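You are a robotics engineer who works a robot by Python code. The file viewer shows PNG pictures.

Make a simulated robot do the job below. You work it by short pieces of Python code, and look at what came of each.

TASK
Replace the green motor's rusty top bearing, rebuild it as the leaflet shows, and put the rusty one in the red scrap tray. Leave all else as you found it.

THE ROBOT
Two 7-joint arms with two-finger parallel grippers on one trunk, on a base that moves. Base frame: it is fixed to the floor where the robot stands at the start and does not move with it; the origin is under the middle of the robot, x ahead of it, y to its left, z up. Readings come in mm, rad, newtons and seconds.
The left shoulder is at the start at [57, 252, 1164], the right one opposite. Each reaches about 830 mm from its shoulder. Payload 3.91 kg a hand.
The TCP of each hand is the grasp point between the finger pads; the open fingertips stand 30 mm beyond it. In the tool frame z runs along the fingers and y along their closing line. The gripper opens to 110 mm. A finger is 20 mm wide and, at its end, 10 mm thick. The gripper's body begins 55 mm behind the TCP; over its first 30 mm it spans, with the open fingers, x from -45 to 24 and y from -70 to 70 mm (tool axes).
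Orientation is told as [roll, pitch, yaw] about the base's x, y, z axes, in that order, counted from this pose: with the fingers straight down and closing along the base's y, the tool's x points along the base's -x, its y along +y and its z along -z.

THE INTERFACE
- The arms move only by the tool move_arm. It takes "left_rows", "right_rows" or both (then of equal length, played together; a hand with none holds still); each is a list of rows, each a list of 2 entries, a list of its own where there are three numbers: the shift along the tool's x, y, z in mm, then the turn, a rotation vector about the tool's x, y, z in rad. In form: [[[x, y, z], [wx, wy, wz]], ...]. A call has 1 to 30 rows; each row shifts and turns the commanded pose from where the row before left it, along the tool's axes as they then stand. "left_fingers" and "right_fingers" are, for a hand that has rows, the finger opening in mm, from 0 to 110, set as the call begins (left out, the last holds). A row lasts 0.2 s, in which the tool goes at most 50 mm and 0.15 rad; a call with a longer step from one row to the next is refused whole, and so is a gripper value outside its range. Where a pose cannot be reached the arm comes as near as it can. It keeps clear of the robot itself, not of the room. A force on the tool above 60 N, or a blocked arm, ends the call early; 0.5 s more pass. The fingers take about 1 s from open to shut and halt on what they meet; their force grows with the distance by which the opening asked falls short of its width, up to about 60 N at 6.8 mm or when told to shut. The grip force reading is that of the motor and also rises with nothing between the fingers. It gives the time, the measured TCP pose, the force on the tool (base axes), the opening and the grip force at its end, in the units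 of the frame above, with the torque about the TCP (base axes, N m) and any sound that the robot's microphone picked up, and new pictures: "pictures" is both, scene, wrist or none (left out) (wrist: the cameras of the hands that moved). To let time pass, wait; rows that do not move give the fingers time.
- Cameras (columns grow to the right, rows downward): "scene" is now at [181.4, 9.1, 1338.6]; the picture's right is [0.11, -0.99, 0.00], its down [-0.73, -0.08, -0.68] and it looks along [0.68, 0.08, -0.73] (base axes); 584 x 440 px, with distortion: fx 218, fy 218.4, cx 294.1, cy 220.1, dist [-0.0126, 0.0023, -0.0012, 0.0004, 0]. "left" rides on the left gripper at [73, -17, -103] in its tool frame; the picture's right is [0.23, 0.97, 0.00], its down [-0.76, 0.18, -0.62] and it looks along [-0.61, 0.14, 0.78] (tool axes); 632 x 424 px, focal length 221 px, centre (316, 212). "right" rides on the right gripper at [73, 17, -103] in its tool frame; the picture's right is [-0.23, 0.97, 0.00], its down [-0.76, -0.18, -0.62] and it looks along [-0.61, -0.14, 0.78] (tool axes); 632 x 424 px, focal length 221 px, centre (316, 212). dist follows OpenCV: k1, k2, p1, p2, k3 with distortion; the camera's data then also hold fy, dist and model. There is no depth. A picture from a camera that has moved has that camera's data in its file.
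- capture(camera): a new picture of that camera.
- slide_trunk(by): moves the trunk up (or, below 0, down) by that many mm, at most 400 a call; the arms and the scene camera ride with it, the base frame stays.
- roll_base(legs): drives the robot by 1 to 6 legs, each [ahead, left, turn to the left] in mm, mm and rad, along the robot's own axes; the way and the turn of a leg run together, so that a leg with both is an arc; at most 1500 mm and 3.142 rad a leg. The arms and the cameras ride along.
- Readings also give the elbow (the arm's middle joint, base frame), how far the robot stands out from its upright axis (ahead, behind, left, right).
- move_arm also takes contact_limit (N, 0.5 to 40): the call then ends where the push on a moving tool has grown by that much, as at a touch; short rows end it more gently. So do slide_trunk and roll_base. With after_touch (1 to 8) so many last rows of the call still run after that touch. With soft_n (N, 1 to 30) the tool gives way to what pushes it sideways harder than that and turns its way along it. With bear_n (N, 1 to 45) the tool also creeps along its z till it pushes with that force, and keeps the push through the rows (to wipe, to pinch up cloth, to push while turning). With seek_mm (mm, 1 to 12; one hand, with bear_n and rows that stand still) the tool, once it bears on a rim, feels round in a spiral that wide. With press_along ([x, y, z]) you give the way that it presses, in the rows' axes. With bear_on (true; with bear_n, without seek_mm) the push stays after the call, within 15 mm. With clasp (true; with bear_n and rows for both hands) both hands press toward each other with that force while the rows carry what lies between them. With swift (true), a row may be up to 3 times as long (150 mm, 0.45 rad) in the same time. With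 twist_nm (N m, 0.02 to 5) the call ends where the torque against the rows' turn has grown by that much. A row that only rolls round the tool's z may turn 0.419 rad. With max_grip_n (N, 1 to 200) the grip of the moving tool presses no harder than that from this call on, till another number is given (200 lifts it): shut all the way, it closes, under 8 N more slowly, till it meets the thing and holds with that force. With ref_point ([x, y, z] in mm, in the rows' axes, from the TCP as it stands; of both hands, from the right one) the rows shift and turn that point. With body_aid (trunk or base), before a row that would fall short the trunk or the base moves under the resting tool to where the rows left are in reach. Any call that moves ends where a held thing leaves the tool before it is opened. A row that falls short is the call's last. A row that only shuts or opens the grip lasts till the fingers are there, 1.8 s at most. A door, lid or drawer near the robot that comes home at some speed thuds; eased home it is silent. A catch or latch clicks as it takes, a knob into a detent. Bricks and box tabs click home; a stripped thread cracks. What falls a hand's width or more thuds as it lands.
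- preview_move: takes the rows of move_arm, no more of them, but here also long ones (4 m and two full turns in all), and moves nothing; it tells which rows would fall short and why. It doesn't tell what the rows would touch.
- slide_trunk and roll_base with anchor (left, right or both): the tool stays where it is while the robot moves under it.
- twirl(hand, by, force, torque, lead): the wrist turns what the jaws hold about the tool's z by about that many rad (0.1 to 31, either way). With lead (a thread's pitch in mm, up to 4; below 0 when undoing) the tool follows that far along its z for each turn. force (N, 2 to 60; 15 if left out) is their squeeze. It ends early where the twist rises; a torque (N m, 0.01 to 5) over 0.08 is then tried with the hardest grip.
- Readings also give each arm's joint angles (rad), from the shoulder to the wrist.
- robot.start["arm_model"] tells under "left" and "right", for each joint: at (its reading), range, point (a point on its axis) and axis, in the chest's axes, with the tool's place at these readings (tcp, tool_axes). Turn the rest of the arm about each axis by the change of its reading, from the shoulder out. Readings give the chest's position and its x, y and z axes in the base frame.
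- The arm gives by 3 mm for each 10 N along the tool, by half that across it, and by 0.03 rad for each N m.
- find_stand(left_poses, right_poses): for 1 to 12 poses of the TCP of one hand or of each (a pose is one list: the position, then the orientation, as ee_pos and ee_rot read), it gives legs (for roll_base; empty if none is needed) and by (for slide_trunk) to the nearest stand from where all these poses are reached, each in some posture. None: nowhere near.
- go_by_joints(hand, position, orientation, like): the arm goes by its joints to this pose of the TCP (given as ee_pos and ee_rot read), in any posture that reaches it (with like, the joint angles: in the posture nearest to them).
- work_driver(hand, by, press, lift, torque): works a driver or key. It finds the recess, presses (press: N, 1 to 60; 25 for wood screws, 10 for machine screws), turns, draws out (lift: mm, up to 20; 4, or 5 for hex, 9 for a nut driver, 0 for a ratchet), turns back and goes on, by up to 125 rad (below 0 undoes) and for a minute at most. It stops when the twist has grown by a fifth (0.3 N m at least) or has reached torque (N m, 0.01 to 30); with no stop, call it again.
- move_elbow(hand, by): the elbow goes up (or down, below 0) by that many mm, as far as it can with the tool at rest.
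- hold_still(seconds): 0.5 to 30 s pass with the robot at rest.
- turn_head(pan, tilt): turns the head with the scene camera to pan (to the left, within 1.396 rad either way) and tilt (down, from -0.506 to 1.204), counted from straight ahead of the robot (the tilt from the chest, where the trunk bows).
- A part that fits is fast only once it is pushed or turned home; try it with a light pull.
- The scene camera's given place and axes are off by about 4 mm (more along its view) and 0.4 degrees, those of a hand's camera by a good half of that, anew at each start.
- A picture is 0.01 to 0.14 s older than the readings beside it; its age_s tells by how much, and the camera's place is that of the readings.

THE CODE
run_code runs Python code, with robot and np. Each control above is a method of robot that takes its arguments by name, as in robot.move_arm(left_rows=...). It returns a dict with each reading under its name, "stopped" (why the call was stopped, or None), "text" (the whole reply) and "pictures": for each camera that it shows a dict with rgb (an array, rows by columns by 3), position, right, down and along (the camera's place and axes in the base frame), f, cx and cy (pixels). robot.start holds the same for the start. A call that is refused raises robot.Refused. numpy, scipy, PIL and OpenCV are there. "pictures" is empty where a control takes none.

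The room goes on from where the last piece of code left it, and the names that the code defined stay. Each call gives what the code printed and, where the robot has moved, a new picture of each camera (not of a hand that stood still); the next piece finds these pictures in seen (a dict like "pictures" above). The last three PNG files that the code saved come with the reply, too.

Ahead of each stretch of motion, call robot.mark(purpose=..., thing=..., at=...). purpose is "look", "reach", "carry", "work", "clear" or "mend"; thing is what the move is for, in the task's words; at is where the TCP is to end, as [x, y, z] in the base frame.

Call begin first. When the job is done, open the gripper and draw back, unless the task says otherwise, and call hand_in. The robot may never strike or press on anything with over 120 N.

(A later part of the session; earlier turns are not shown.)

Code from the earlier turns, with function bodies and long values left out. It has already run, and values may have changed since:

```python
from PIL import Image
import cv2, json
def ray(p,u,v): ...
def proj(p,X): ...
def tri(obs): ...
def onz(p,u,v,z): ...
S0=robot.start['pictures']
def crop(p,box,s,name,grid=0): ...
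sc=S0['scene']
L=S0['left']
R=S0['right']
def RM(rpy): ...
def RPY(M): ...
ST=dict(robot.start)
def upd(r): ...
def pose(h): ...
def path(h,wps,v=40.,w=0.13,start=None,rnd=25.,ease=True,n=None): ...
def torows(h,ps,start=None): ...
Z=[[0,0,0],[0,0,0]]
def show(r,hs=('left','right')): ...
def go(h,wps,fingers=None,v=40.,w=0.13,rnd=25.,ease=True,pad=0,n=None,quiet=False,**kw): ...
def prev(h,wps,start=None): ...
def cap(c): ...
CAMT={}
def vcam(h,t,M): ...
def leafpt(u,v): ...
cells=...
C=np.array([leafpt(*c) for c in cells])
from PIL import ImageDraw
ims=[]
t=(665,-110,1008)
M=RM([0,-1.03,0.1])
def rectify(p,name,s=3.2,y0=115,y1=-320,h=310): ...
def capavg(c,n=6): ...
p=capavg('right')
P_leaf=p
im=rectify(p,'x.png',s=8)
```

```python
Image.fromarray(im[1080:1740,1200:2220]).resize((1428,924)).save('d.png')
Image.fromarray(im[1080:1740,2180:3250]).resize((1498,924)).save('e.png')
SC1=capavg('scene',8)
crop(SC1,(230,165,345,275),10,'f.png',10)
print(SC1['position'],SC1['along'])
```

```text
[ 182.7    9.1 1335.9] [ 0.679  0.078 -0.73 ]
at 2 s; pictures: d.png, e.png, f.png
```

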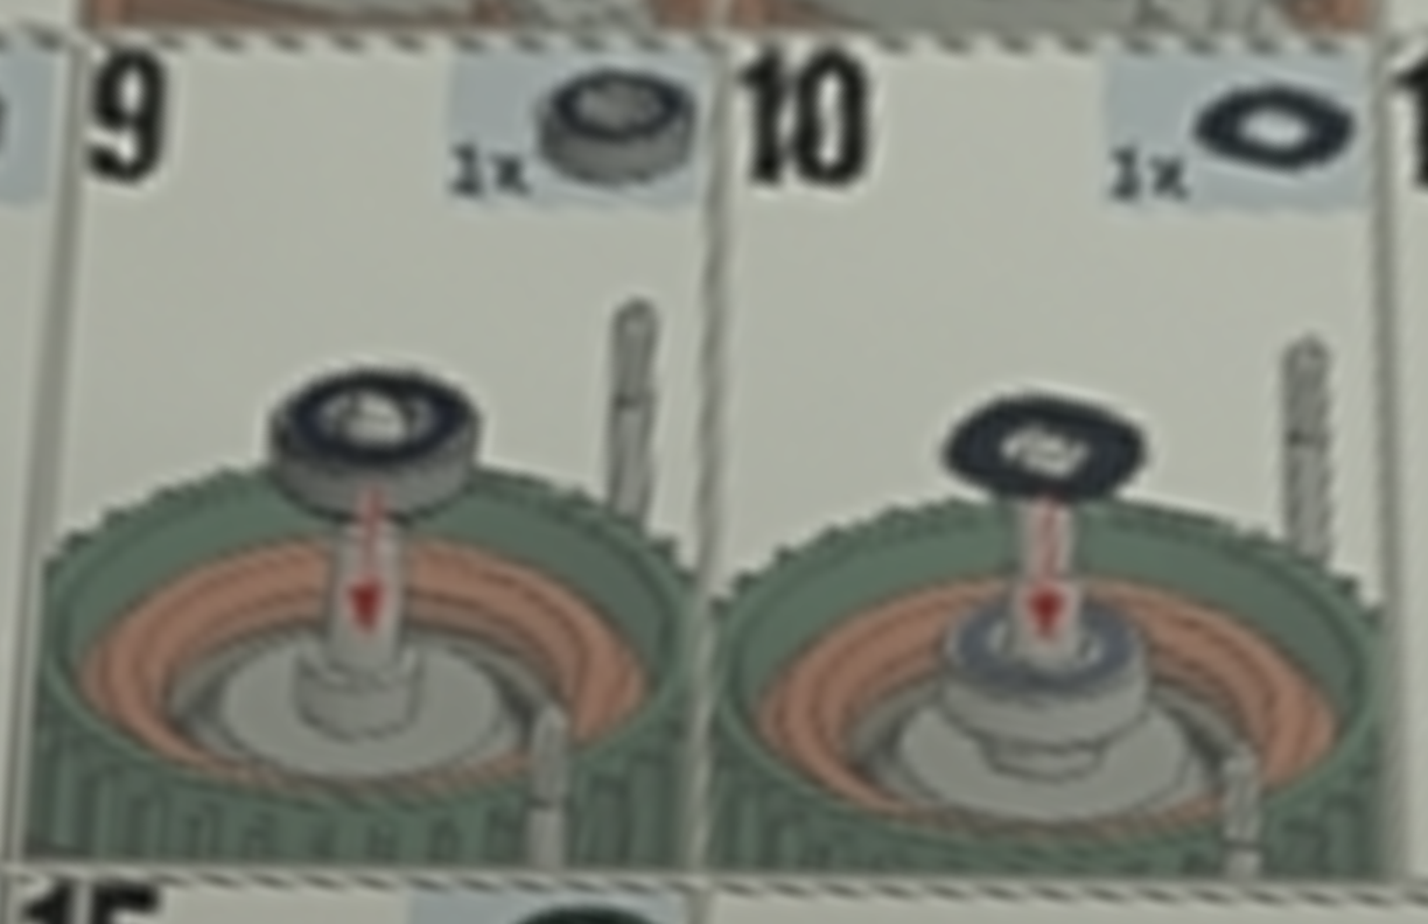

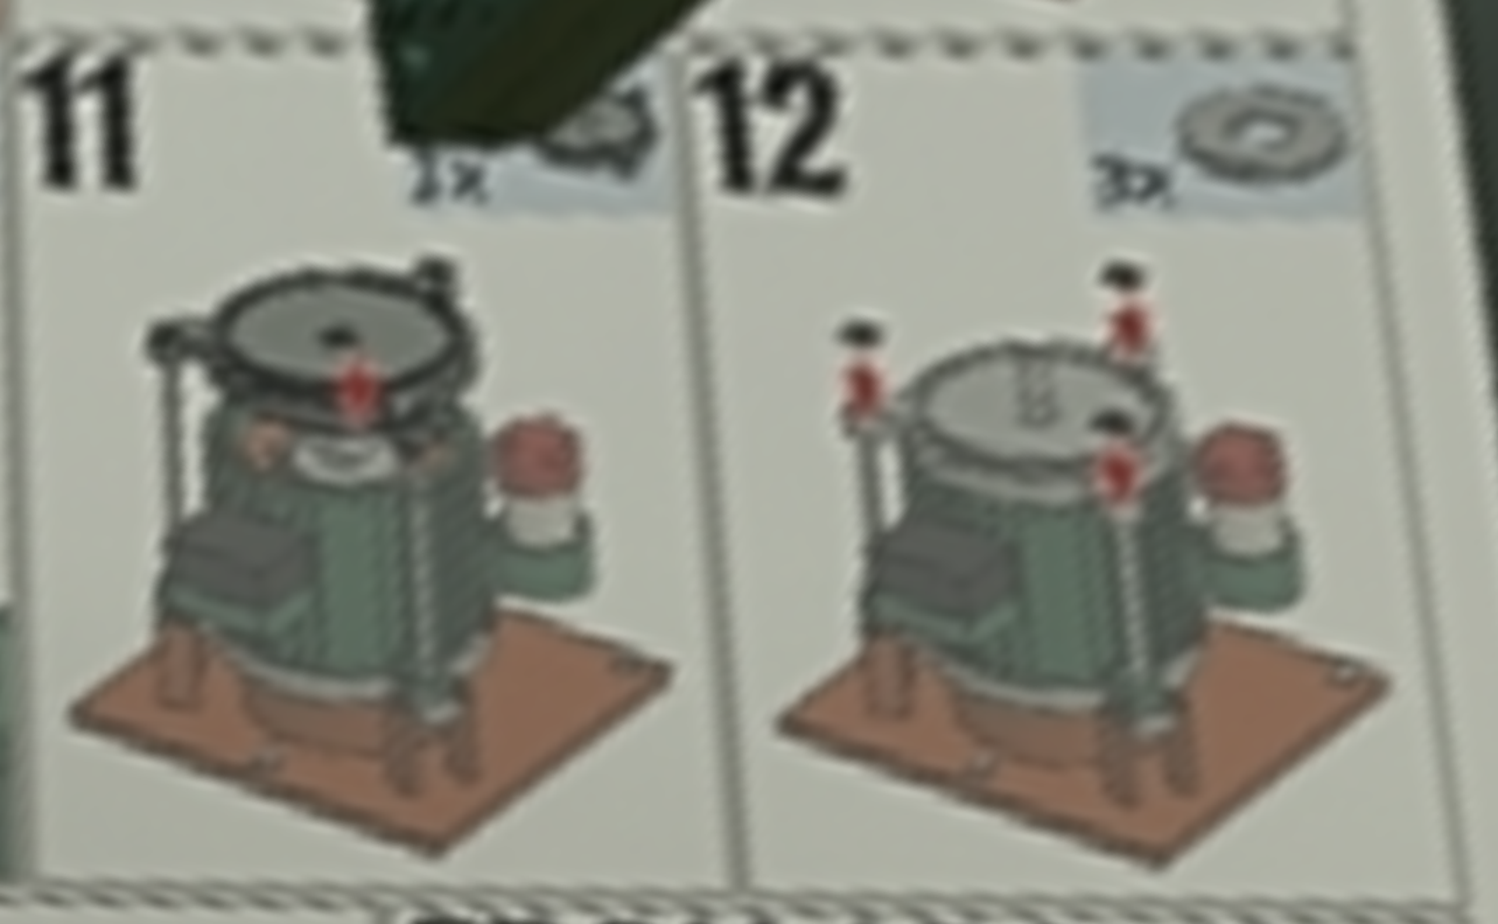

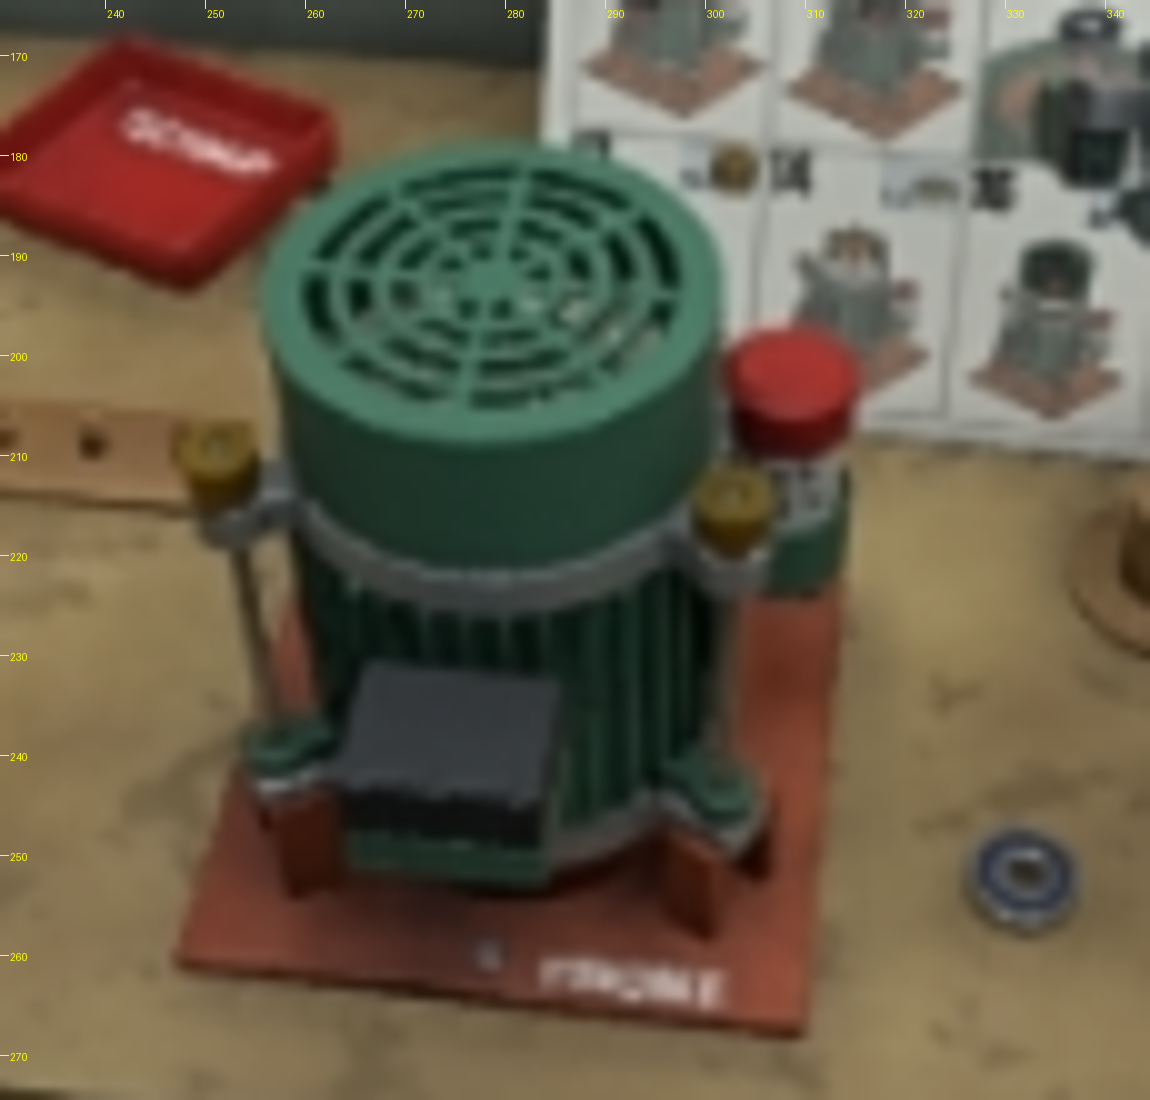

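```python
print('tray corners',[onz(SC1,u,v,842).round() for u,v in [(242,168),(263,175),(248,190),(227,181)]])
D=[0,0,0]
LP=[[567,87,1080]+D,[567,87,985]+D,[632,87,1010]+D,[690,220,855]+D,[690,378,860]+D,[544,-57,853]+D,[800,265,865]+D]
RP=[[567,87,1090]+D,[567,87,990]+D,[540,-200,870]+D,[540,-310,860]+D]
r=robot.find_stand(left_poses=LP,right_poses=RP);print(r['text'])
r=robot.find_stand(left_poses=LP[:-1],right_poses=RP);print(r['text'])
print(ST['stands out'],ST['chest position'],ST['robot x, y, heading'])
```

```text
tray corners [array([901., 301., 842.]), array([863., 207., 842.]), array([768., 241., 842.]), array([811., 333., 842.])]
legs: [[225.0, 0.0, 0.0]]
by: 0.0
legs: [[150.0, 0.0, 0.0]]
by: 0.0
[703.0, 281.0, 542.0, 462.0] [39.6, 0.2, 1170.0] [-1.6, 2.2, 0.0]
at 2 s; pictures: scene
```

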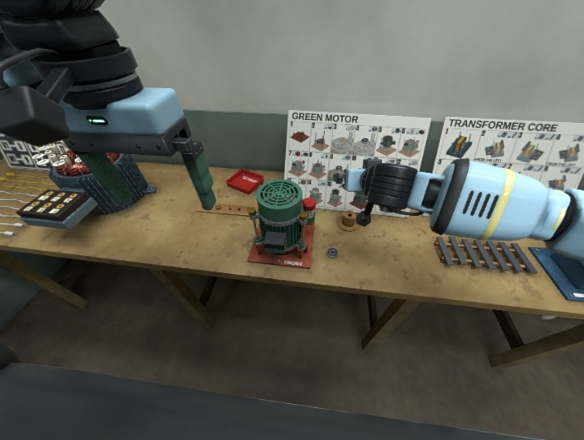

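```python
for u,v in [(210,325),(365,346),(85,305),(492,362)]: print(onz(SC1,u,v,0))
from scipy.optimize import least_squares
def circ(c,r,n=90):
    a=np.linspace(0,2*np.pi,n);return np.stack([c[0]+r*np.cos(a),c[1]+r*np.sin(a),np.full(n,c[2])],1)
def ov(p,box,s,name,curves=(),pts=(),grid=10,gamma=1.0,ret=False):
    q=dict(p)
    if gamma!=1: q['rgb']=(255*(p['rgb']/255.)**gamma).astype(np.uint8)
    box=tuple(int(b) for b in box)
    im=Image.fromarray(q['rgb']).crop(box);im=im.resize((int(im.width*s),int(im.height*s)),Image.BICUBIC);d=ImageDraw.Draw(im)
    if grid:
        for u in range((box[0]//grid+1)*grid,box[2],grid):
            x=(u+.5-box[0])*s; d.line([(x,0),(x,8)],fill=(255,255,0)); d.text((x+2,8),str(u),fill=(255,255,0))
        for v in range((box[1]//grid+1)*grid,box[3],grid):
            y=(v+.5-box[1])*s; d.line([(0,y),(8,y)],fill=(255,255,0)); d.text((10,y-4),str(v),fill=(255,255,0))
    for c in curves:
        uv=(proj(p,c)+.5-box[:2])*s
        for a in uv: d.ellipse([a[0]-1,a[1]-1,a[0]+1,a[1]+1],fill=(255,0,255))
    for c in pts:
        a=((proj(p,c)+.5-box[:2])*s)[0];d.line([a[0]-5,a[1],a[0]+5,a[1]],fill=(0,255,255));d.line([a[0],a[1]-5,a[0],a[1]+5],fill=(0,255,255))
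    if ret: return im
    im.save(name)
def fitcirc(obs,x0):
    def res(x):
        o=[]
        for p,uvs in obs:
            for u,v in uvs:
                X=onz(p,u,v,x[2]);o.append(np.hypot(*(X[:2]-x[:2]))-x[3])
        return o
    s=least_squares(res,x0);return s.x,np.std(s.fun)
def cp(box,s,pts): return [(box[0]+x/s-.5,box[1]+y/s-.5) for x,y in pts]
osc=cp((230,165),10,[(260,295),(722,290),(495,143),(490,443),(320,190),(660,187),(330,402),(655,400)])
oR=cp((330,80),5,[(706,482),(820,407),(940,380),(1020,412),(1043,470),(1000,555),(905,640)])
oL=cp((140,110),5,[(368,430),(450,447),(520,500),(555,560),(563,610)])
print(fitcirc([(SC1,osc),(R,oR),(L,oL)],[560,87,1022,50]))
print(fitcirc([(R,oR),(L,oL)],[560,87,1022,50]))
print(tri([(SC1,278.8,192.5),(R,496,188),(L,215.5,224.5)]))
```

```text
[539.788 542.123  -0.   ]
[ 531.623 -341.196    0.   ]
[ 558.699 1358.793    0.   ]
[ 526.53  -998.135   -0.   ]
(array([ 564.989,   88.163, 1016.239,   51.7  ]), np.float64(3.100509203655229))
(array([ 567.389,   87.409, 1017.809,   52.313]), np.float64(1.1551808426646362))
(array([ 564.018,   85.659, 1019.394]), [[0.9, -1.9], [0.3, -0.6], [1.5, -2.1]])
at 2 s; pictures: none, as the robot has not moved
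```

```python
t=(441,-100,1047);M=RM([0,-1.1,1.0])
r=prev('right',[(t,M)])
cam=vcam('right',(621,-100,1047),M);print(cam['position'],proj(cam,[[567,87,985],[532,28,975],[532,147,975],[636,87,975],[567,87,1050],[567,87,900]]).round())
```

```text
every row is in reach
[ 540.549 -196.038 1030.925] [[462.  90.]
 [512.  42.]
 [507.  75.]
 [392. 104.]
 [467. 156.]
 [455.  -9.]]
at 2 s; pictures: scene
```

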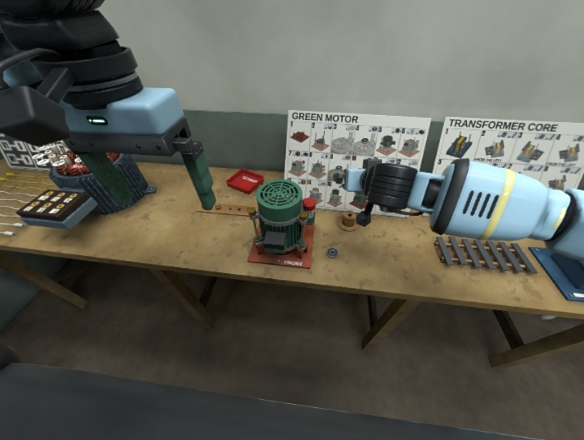

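```python
robot.mark(purpose='clear',thing='leaflet',at=[441,-100,1047])
r=go('right',[((441,-100,1047),RM([0,-1.1,1.0]))],fingers=40)
robot.mark(purpose='reach',thing="green motor",at=[562,202,1174])
r=upd(robot.roll_base(legs=[[180,0,0]]));show(r);print(r['robot x, y, heading'],r['stands out'],r['chest position'])
SC2=capavg('scene');L2=capavg('left');R2=capavg('right')
Image.fromarray(L2['rgb']).save('a.png')
```

```text
right pos [ 441.5 -101.8 1048.9] rot [-0.002 -1.099  1.003] F [-0.1, -0.8, 0.0] M [0.03, 0.02, 0.01] open 40.5 grip 0.0 q [ 2.17  1.06 -1.89  2.38 -2.37  0.42 -2.3 ]
t 4.7 stopped None {"right joints allow a turn about the tool's z of": [6.283, -1.222]}
left pos [ 562.4  202.9 1175.1] rot [-0.001  0.004 -0.002] F [-0.1, 0.1, -0.5] M [-0.02, 0.02, 0.01] open 110.0 grip 0.1 q [ 2.22  0.79 -1.17  2.05  2.   -1.98  1.37]
right pos [ 621.4 -101.8 1047.1] rot [ 0.002 -1.102  1.   ] F [-0.2, -0.8, 0.4] M [-0.01, 0.0, -0.04] open 40.5 grip 0.0 q [ 2.17  1.06 -1.89  2.38 -2.37  0.42 -2.3 ]
t 6.6 stopped None {}
[180.6, 0.4, -0.001] [484.0, 280.0, 543.0, 597.0] [220.2, 0.2, 1173.0]
at 7 s; pictures: scene, right, left, a.png
```

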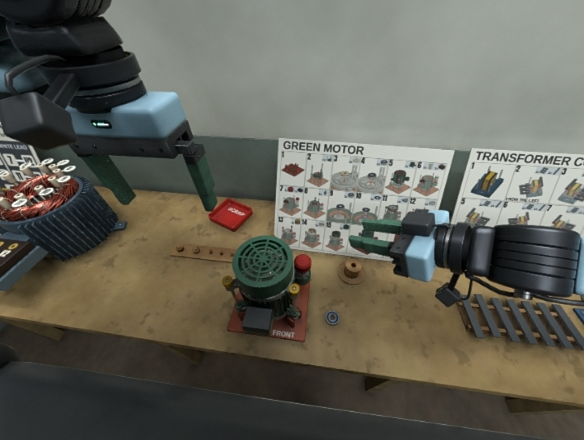

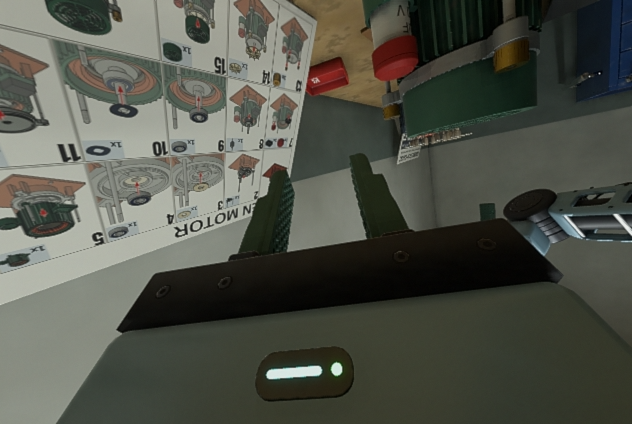

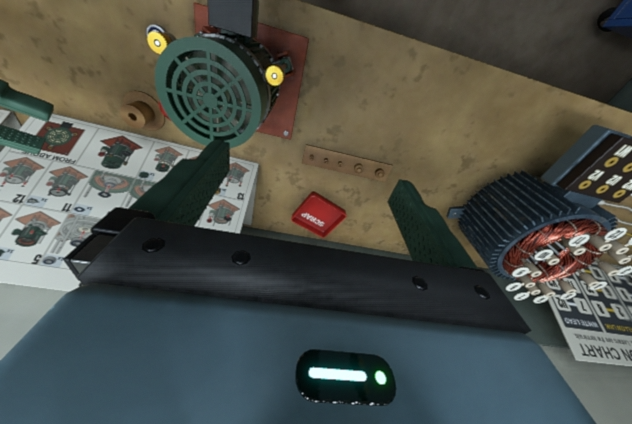

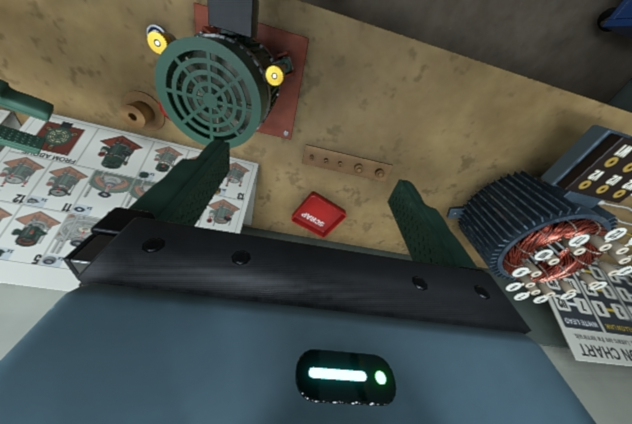

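```python
ov(L2,(135,10,315,160),7,'a.png',curves=[circ((567.4,87.4,1018),52)])
ov(R2,(360,0,560,150),7,'b.png',curves=[circ((567.4,87.4,1018),52)],gamma=0.6)
ov(L2,(295,135,400,190),12,'c.png')
for p in (L2,R2):
    h='left' if p is L2 else 'right'
    t,M=pose(h);print(M.T@(p['position']-t),M.T@p['along'],M.T@p['right'])
```

```text
[  71.17   -19.444 -102.097] [-0.609  0.142  0.781] [0.228 0.974 0.001]
[  73.043   16.25  -102.805] [-0.606 -0.143  0.782] [-0.228  0.974  0.002]
at 7 s; pictures: a.png, b.png, c.png
```

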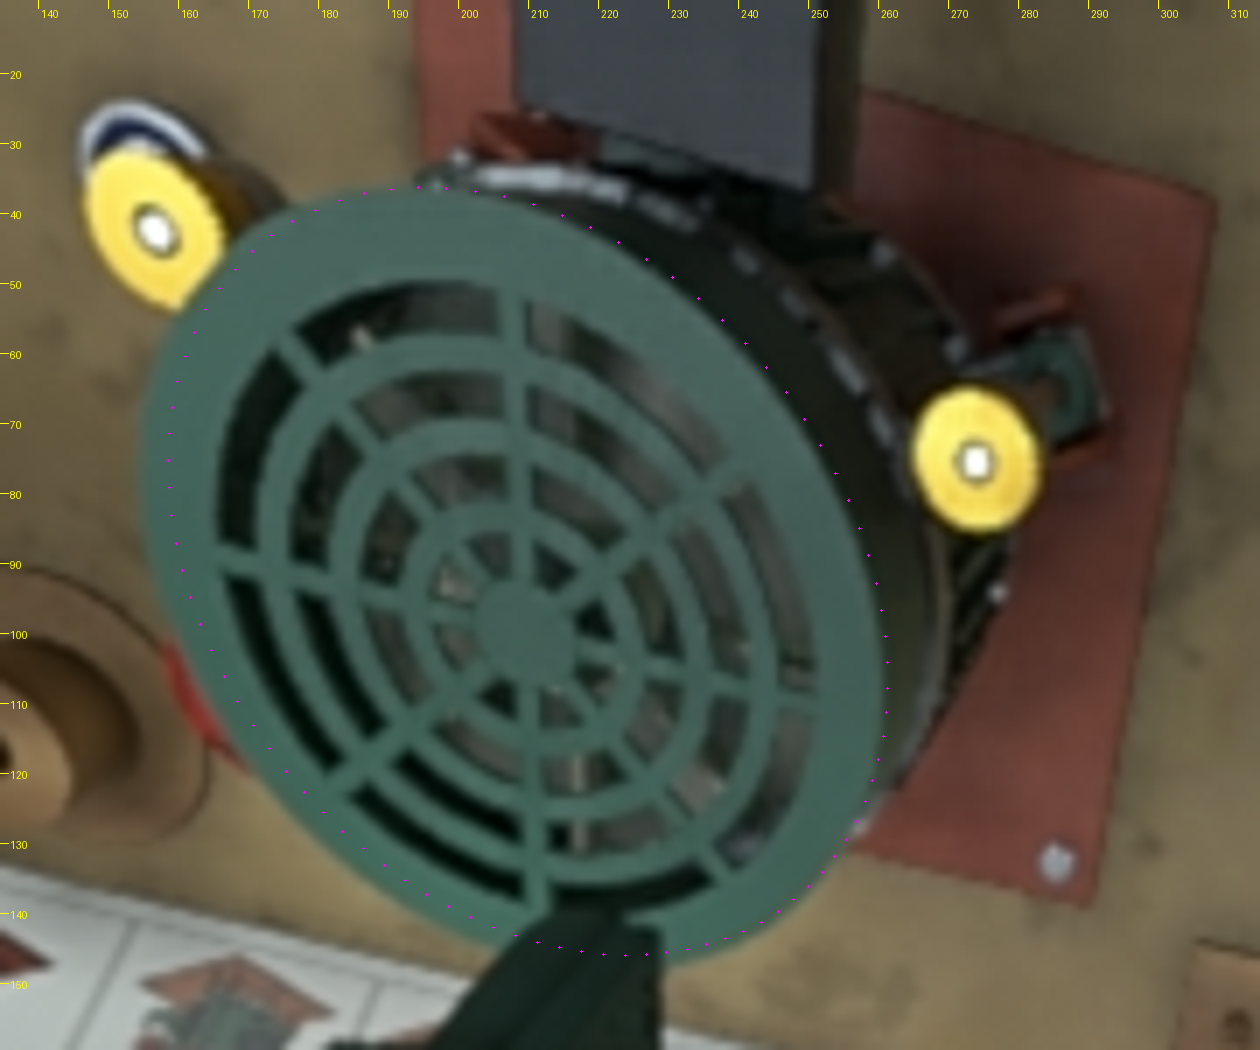

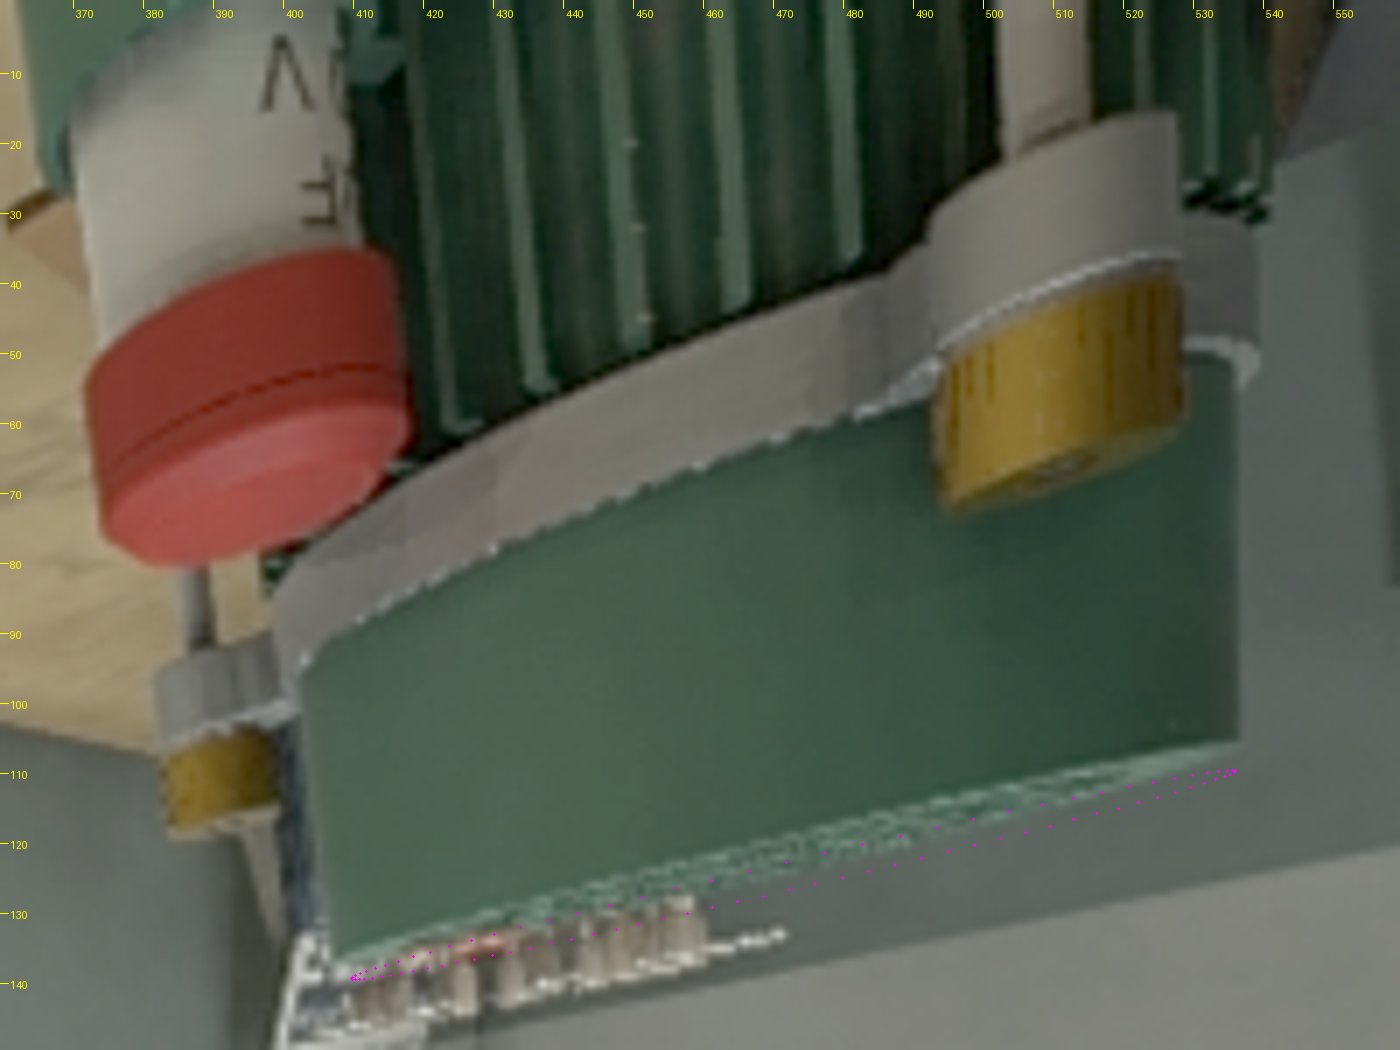

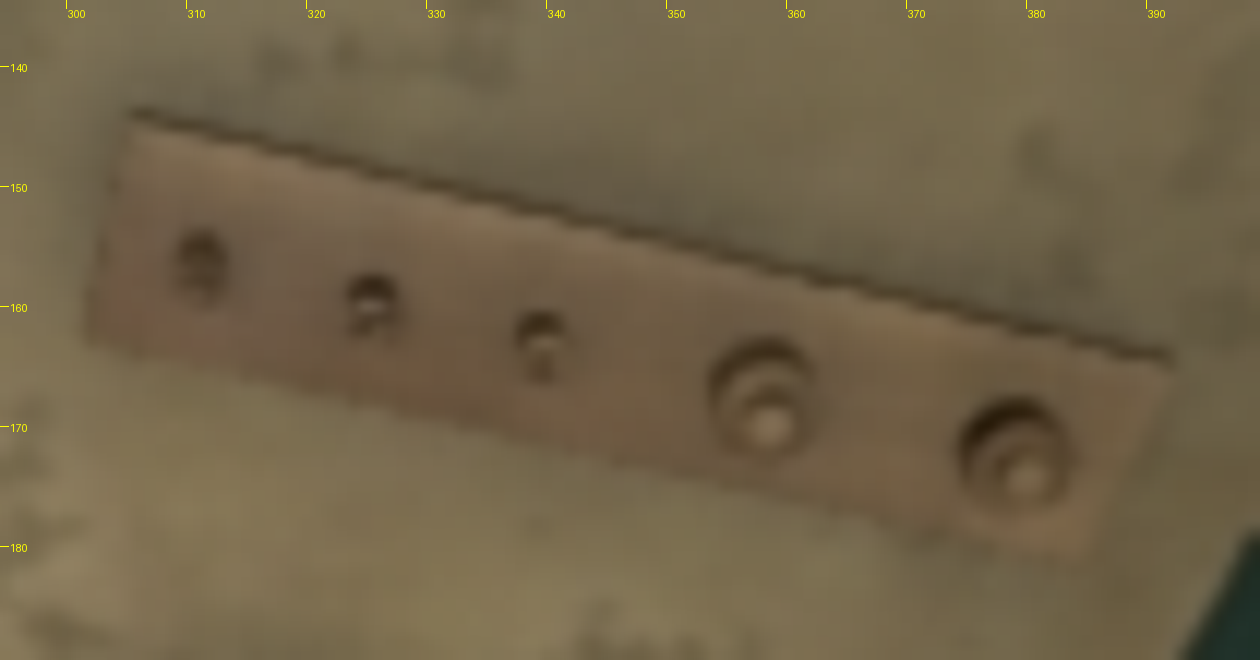

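```python
np.set_printoptions(precision=4,suppress=True,linewidth=170)
for p in (L,L2,R,P_leaf,R2,sc,SC1,SC2): print(p['position'],p['along'],p['right'],p['down'])
r=robot.capture(camera='left');print(r.keys());print(r['text'])
```

```text
[ 308.6  183.9 1278. ] [ 0.6066  0.1411 -0.7824] [-0.2269  0.9739 -0.0002] [0.762  0.1777 0.6228]
[ 491.6  183.7 1277.5] [ 0.606   0.1399 -0.7831] [-0.2258  0.9742 -0.0006] [0.7627 0.1772 0.622 ]
[ 334.8 -132.  1295.3] [ 0.6064 -0.1412 -0.7826] [0.2277 0.9737 0.0007] [ 0.7619 -0.1786  0.6226]
[ 539.5 -105.4  998.1] [ 0.9922 -0.0443  0.1165] [0.0207 0.9804 0.1963] [-0.1229 -0.1922  0.9736]
[ 540.5 -198.1 1028.4] [0.6445 0.7412 0.1875] [-0.7637  0.6126  0.2034] [ 0.0359 -0.2743  0.961 ]
[ 181.4    9.1 1338.6] [ 0.6786  0.0775 -0.7304] [ 0.1135 -0.9935  0.    ] [-0.7257 -0.0829 -0.683 ]
[ 182.7    9.1 1335.9] [ 0.6786  0.0776 -0.7304] [ 0.1135 -0.9935  0.    ] [-0.7257 -0.0829 -0.683 ]
[ 362.3    9.  1339.5] [ 0.6781  0.0769 -0.7309] [ 0.1126 -0.9936 -0.0001] [-0.7263 -0.0822 -0.6825]
dict_keys(['stopped', 'text', 'taken', 'pictures'])
taken
at 7 s; pictures: none, as the robot has not moved
```

```python
oL2=cp((135,10),7,[(139,440),(170,310),(250,228),(400,184),(520,205),(640,270),(750,375),(840,520),(882,660),(870,790),(800,905),(700,958),(490,942),(370,880),(250,765),(170,620)])
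for z in (1013,1015,1017,1019):
    X=np.array([onz(L2,u,v,z) for u,v in oL2]);s=least_squares(lambda x:np.hypot(X[:,0]-x[0],X[:,1]-x[1])-x[2],[567,87,52]);print(z,s.x,s.fun.std(),onz(L2,209.3,99.2,z))
print('nutB',tri([(L2,156.8,42.4),(R2,511.3,65.8),(SC2,294.5,289)]))
print('nutB',tri([(L2,156.8,42.4),(R2,511.3,65.8)]))
print('nutA',tri([(L2,273.8,75.5),(L,261,202.5),(R,535.5,151.6)]))
ov(SC2,(215,225,345,345),10,'a.png',curves=[circ((567.4,86,1015),53.5)])
ov(L2,(120,130,250,250),9,'b.png',gamma=0.6)
ov(L2,(370,165,500,285),9,'c.png',gamma=0.6)
```

```text
1013 [570.7157  82.8467  54.4749] 0.5050424350127636 [ 570.0656   82.7114 1013.    ]
1015 [570.1175  83.6093  54.063 ] 0.501223588623272 [ 569.4723   83.475  1015.    ]
1017 [569.5192  84.3719  53.6511] 0.49740474223374187 [ 568.879    84.2386 1017.    ]
1019 [568.921   85.1345  53.2392] 0.49358589584422885 [ 568.2857   85.0022 1019.    ]
nutB (array([531.926 ,  25.6651, 987.5961]), [[2.0, -1.8], [0.9, -0.1], [1.1, -1.5]])
nutB (array([533.2086,  23.5607, 987.9275]), [[-0.1, -0.9], [-1.4, 0.6]])
nutA (array([534.183 , 145.8484, 990.8539]), [[0.3, -1.3], [0.2, 1.0], [-1.0, 0.0]])
at 7 s; pictures: a.png, b.png, c.png
```

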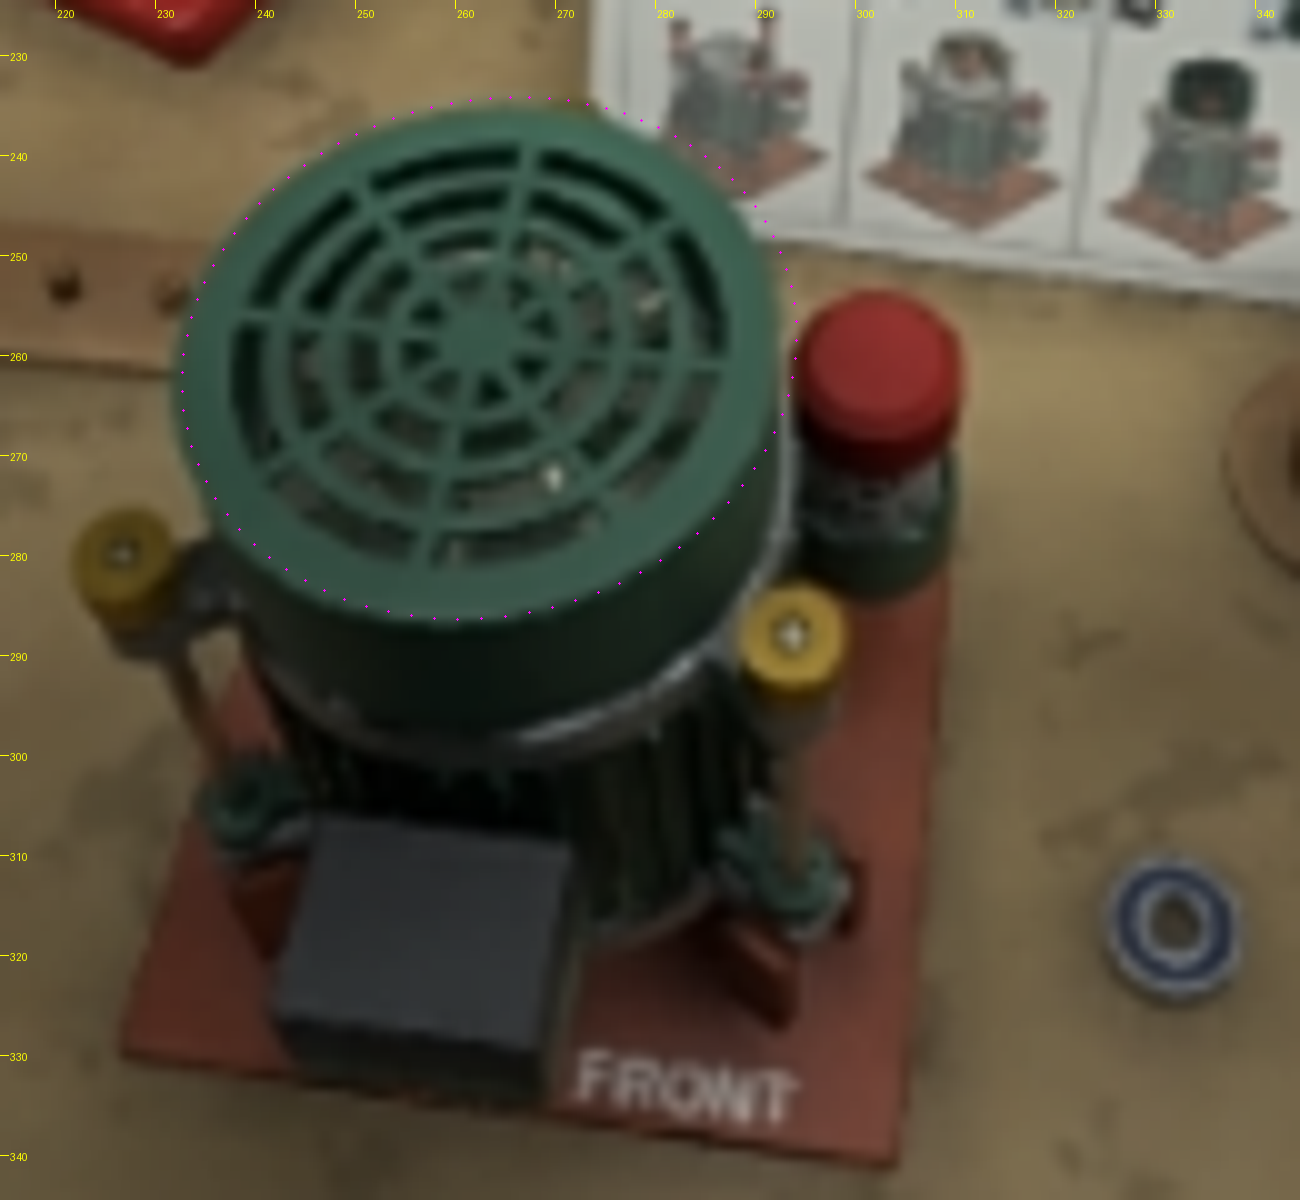

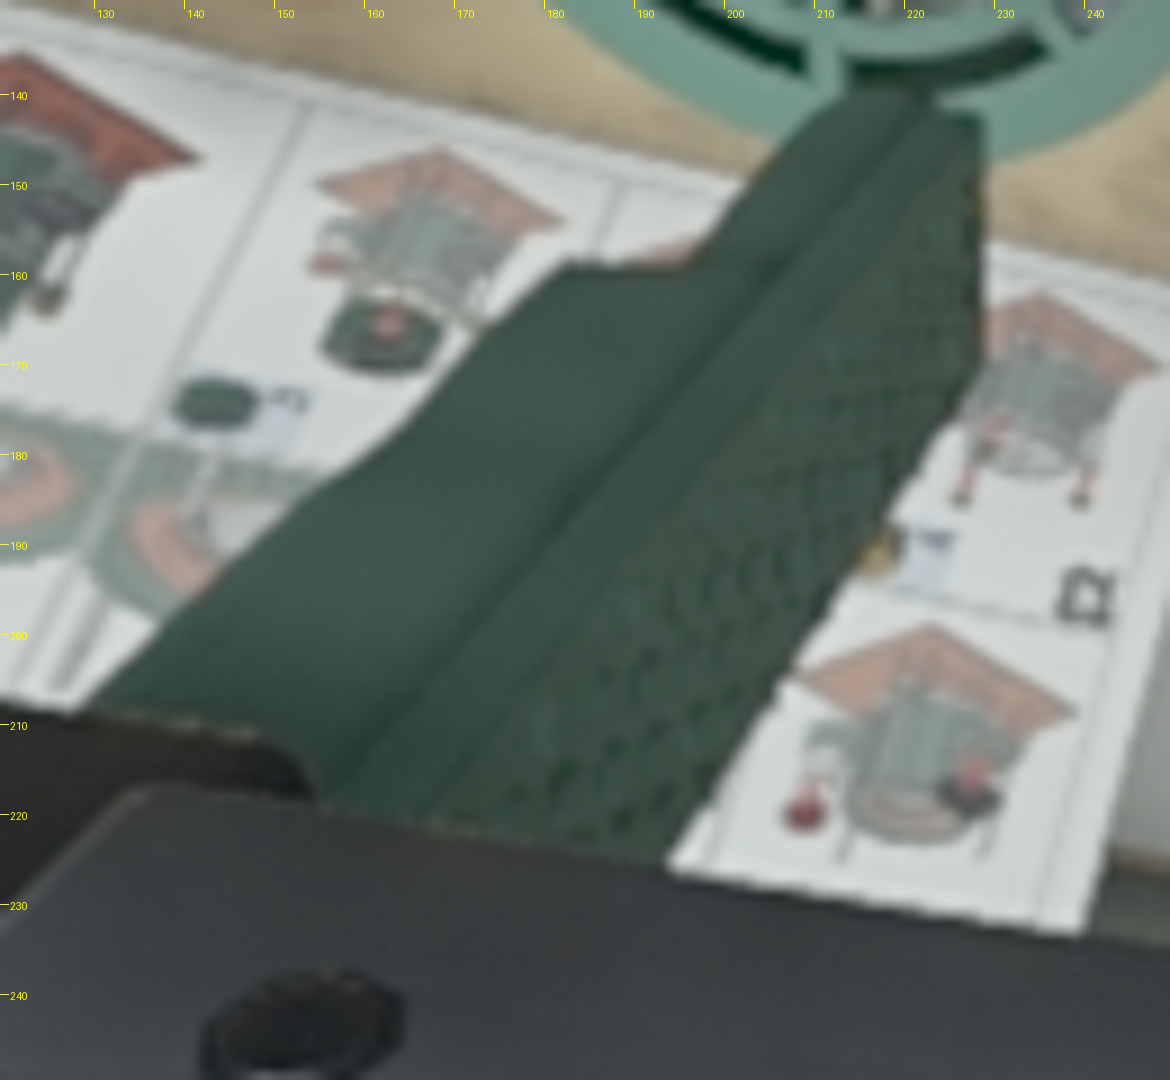

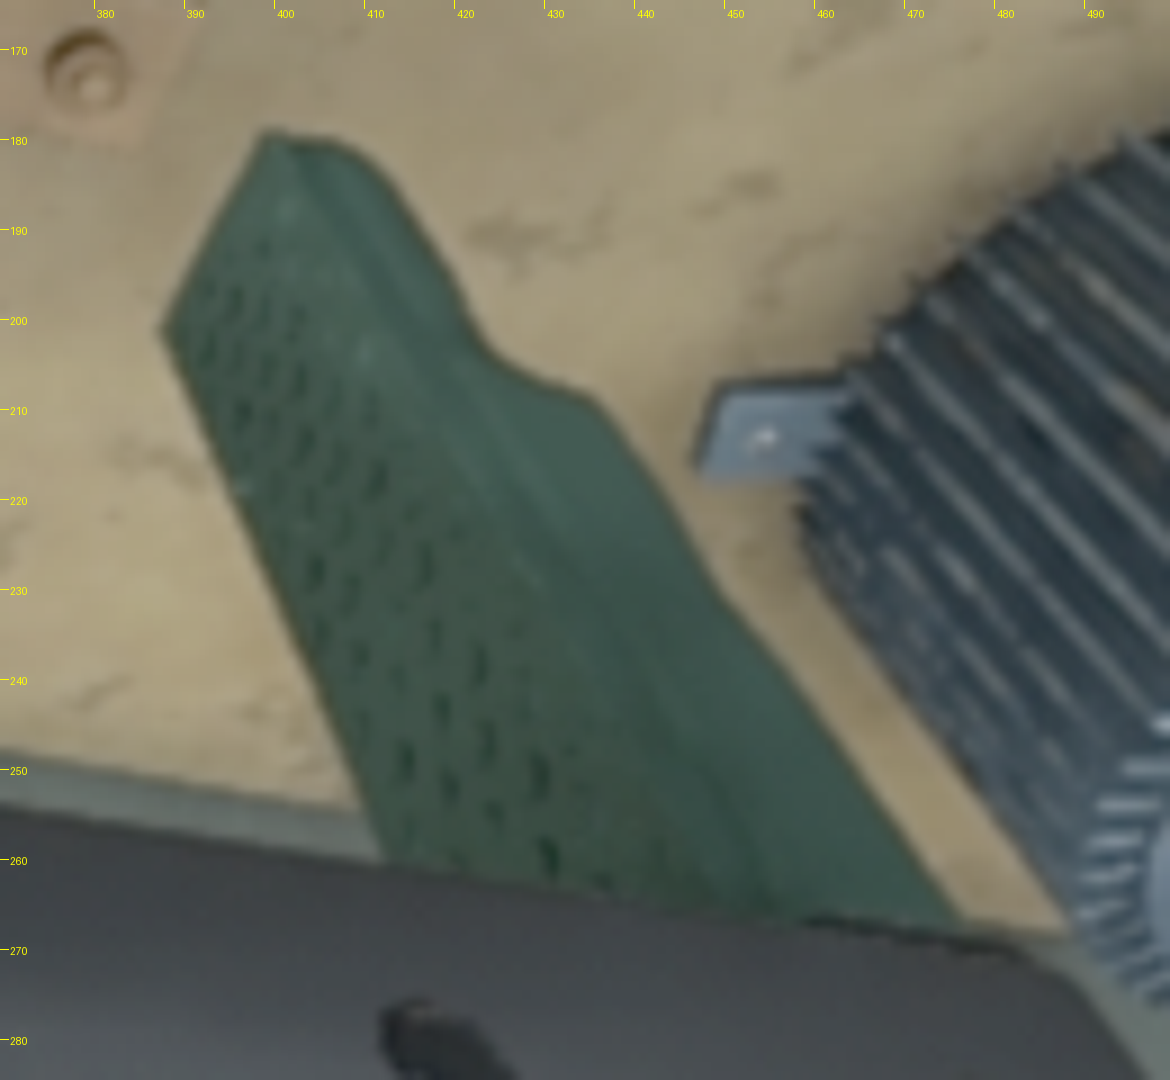

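```python
def orth(a,r):
    a=np.array(a,float);a/=np.linalg.norm(a);r=np.array(r,float);r-=a*(a@r);r/=np.linalg.norm(r);return r,np.cross(a,r),a
rr,dd,aa=orth([-0.6075,0.1418,0.7815],[0.2273,0.9738,0])
NOM={'left':dict(position=np.array([73.,-17,-103]),right=rr,down=dd,along=aa,f=221.4,cx=316,cy=212)}
rr,dd,aa=orth([-0.6075,-0.1418,0.7815],[-0.2273,0.9738,0])
NOM['right']=dict(position=np.array([73.,17,-103]),right=rr,down=dd,along=aa,f=221.4,cx=316,cy=212)
FC=np.array([[10,-55,30],[-10,-55,30],[10,55,30],[-10,55,30.]]);FU=np.array([[228.7,142.3],[228.7,169.5],[398.5,179],[387.3,201]])
print(proj(NOM['left'],FC),FU)
for u,v in FU: print(onz(NOM['left'],u,v,30))
```

```text
[[232.9519 144.4039]
 [232.9692 172.5376]
 [397.0413 179.7046]
 [384.9425 202.5657]] [[228.7 142.3]
 [228.7 169.5]
 [398.5 179. ]
 [387.3 201. ]]
[ 10.7718 -57.5427  30.    ]
[ -8.3176 -57.7698  30.    ]
[10.7391 55.7264 30.    ]
[-8.2722 56.1008 30.    ]
at 7 s; pictures: none, as the robot has not moved
```

```python
CMD={'left':(np.array([563.3,202.2,1174.7]),RM([-0.001,0.002,-0.001])),'right':(np.array([621.2,-101.5,1047.2]),RM([0.0,-1.101,1.0]))}
LOG=[]
def meas(h): return np.array(ST[h+'_ee_pos'],float),RM(ST[h+'_ee_rot'])
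def pose(h): return CMD[h]
def show(r,hs=('left','right')):
    for h in hs:
        print(h,'pos',np.array(r[h+'_ee_pos']),'cmd',CMD[h][0].round(1),'rot',np.array(r[h+'_ee_rot']),'F',r[h+'_ft_force'],'M',r[h+'_moment'],'open',r[h+'_opening'],'grip',r[h+'_grasp_force'],'q',np.round(r[h+'_joint angles'],2))
    ex={k:v for k,v in r.items() if k not in robot.start and k!='pictures'}
    print('   t',r['time_s'],'stopped',r['stopped'],ex,'chest',r['chest position'])
def go(h,wps,fingers=None,v=40.,w=0.13,rnd=25.,ease=True,pad=0,n=None,quiet=False,**kw):
    ps=path(h,wps,v,w,rnd=rnd,ease=ease,n=n)
    rows=torows(h,ps)+[Z]*pad
    r=None
    while rows:
        a={h+'_rows':rows[:30]};rows=rows[30:]
        if fingers is not None:a[h+'_fingers']=fingers
        r=upd(robot.move_arm(**a,**kw))
        if r['stopped']:break
    CMD[h]=ps[-1] if not (r['stopped'] or 'bear_n' in kw or 'soft_n' in kw) else meas(h)
    LOG.append((h,ps[-1],meas(h),r['stopped'],r[h+'_joint angles'],r['chest position'],r['chest axes']))
    if not quiet: show(r,(h,))
    return r
def grip(h,f,n=1,**kw):
    r=upd(robot.move_arm(**{h+'_rows':[Z]*n,h+'_fingers':f},**kw));show(r,(h,));return r
PICS={}
def snap(name,cams=('left',),n=4):
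    out=[]
    for c in cams:
        p=capavg(c,n)
        if c!='scene': p['meas']=meas(c);p['cmd']=CMD[c];p['open']=ST[c+'_opening'];p['hand']=c
        PICS[name+'_'+c[0]]=p;out.append(p)
    return out[0] if len(out)==1 else out
def toolcam(p,mount=None):
    q=dict(mount or MOUNT[p['hand']]);q['rgb']=p['rgb'];return q
MOUNT={'left':dict(NOM['left']),'right':dict(NOM['right'])}
MOUNT['left']['position']=np.array([71.8,-16.1,-103.])
DN=RM([0,0,0])
robot.mark(purpose='reach',thing="green motor's fan cover",at=[569,85,1022])
r=go('left',[((569,85,1062),DN)])
l,rr_=snap('c1',('left','right'))
t,M=meas('left');print(M.T@(l['position']-t))
ov(l,(200,50,430,240),6,'a.png',curves=[circ((569.5,84,1015),53.5)],gamma=0.7)
```

```text
left pos [ 568.9   86.2 1061.2] cmd [ 569.   85. 1062.] rot [ 0.     0.004 -0.002] F [-0.5, 0.2, 0.6] M [0.02, 0.0, -0.02] open 110.0 grip 0.1 q [ 2.13  0.52 -1.46  2.06  1.77 -1.67  1.57]
   t 8.2 stopped None {"left joints allow a turn about the tool's z of": [4.538, -1.396]} chest [218.1, -1.0, 1175.0]
[  73.2715  -19.0458 -102.2077]
at 8 s; pictures: scene, left, a.png
```

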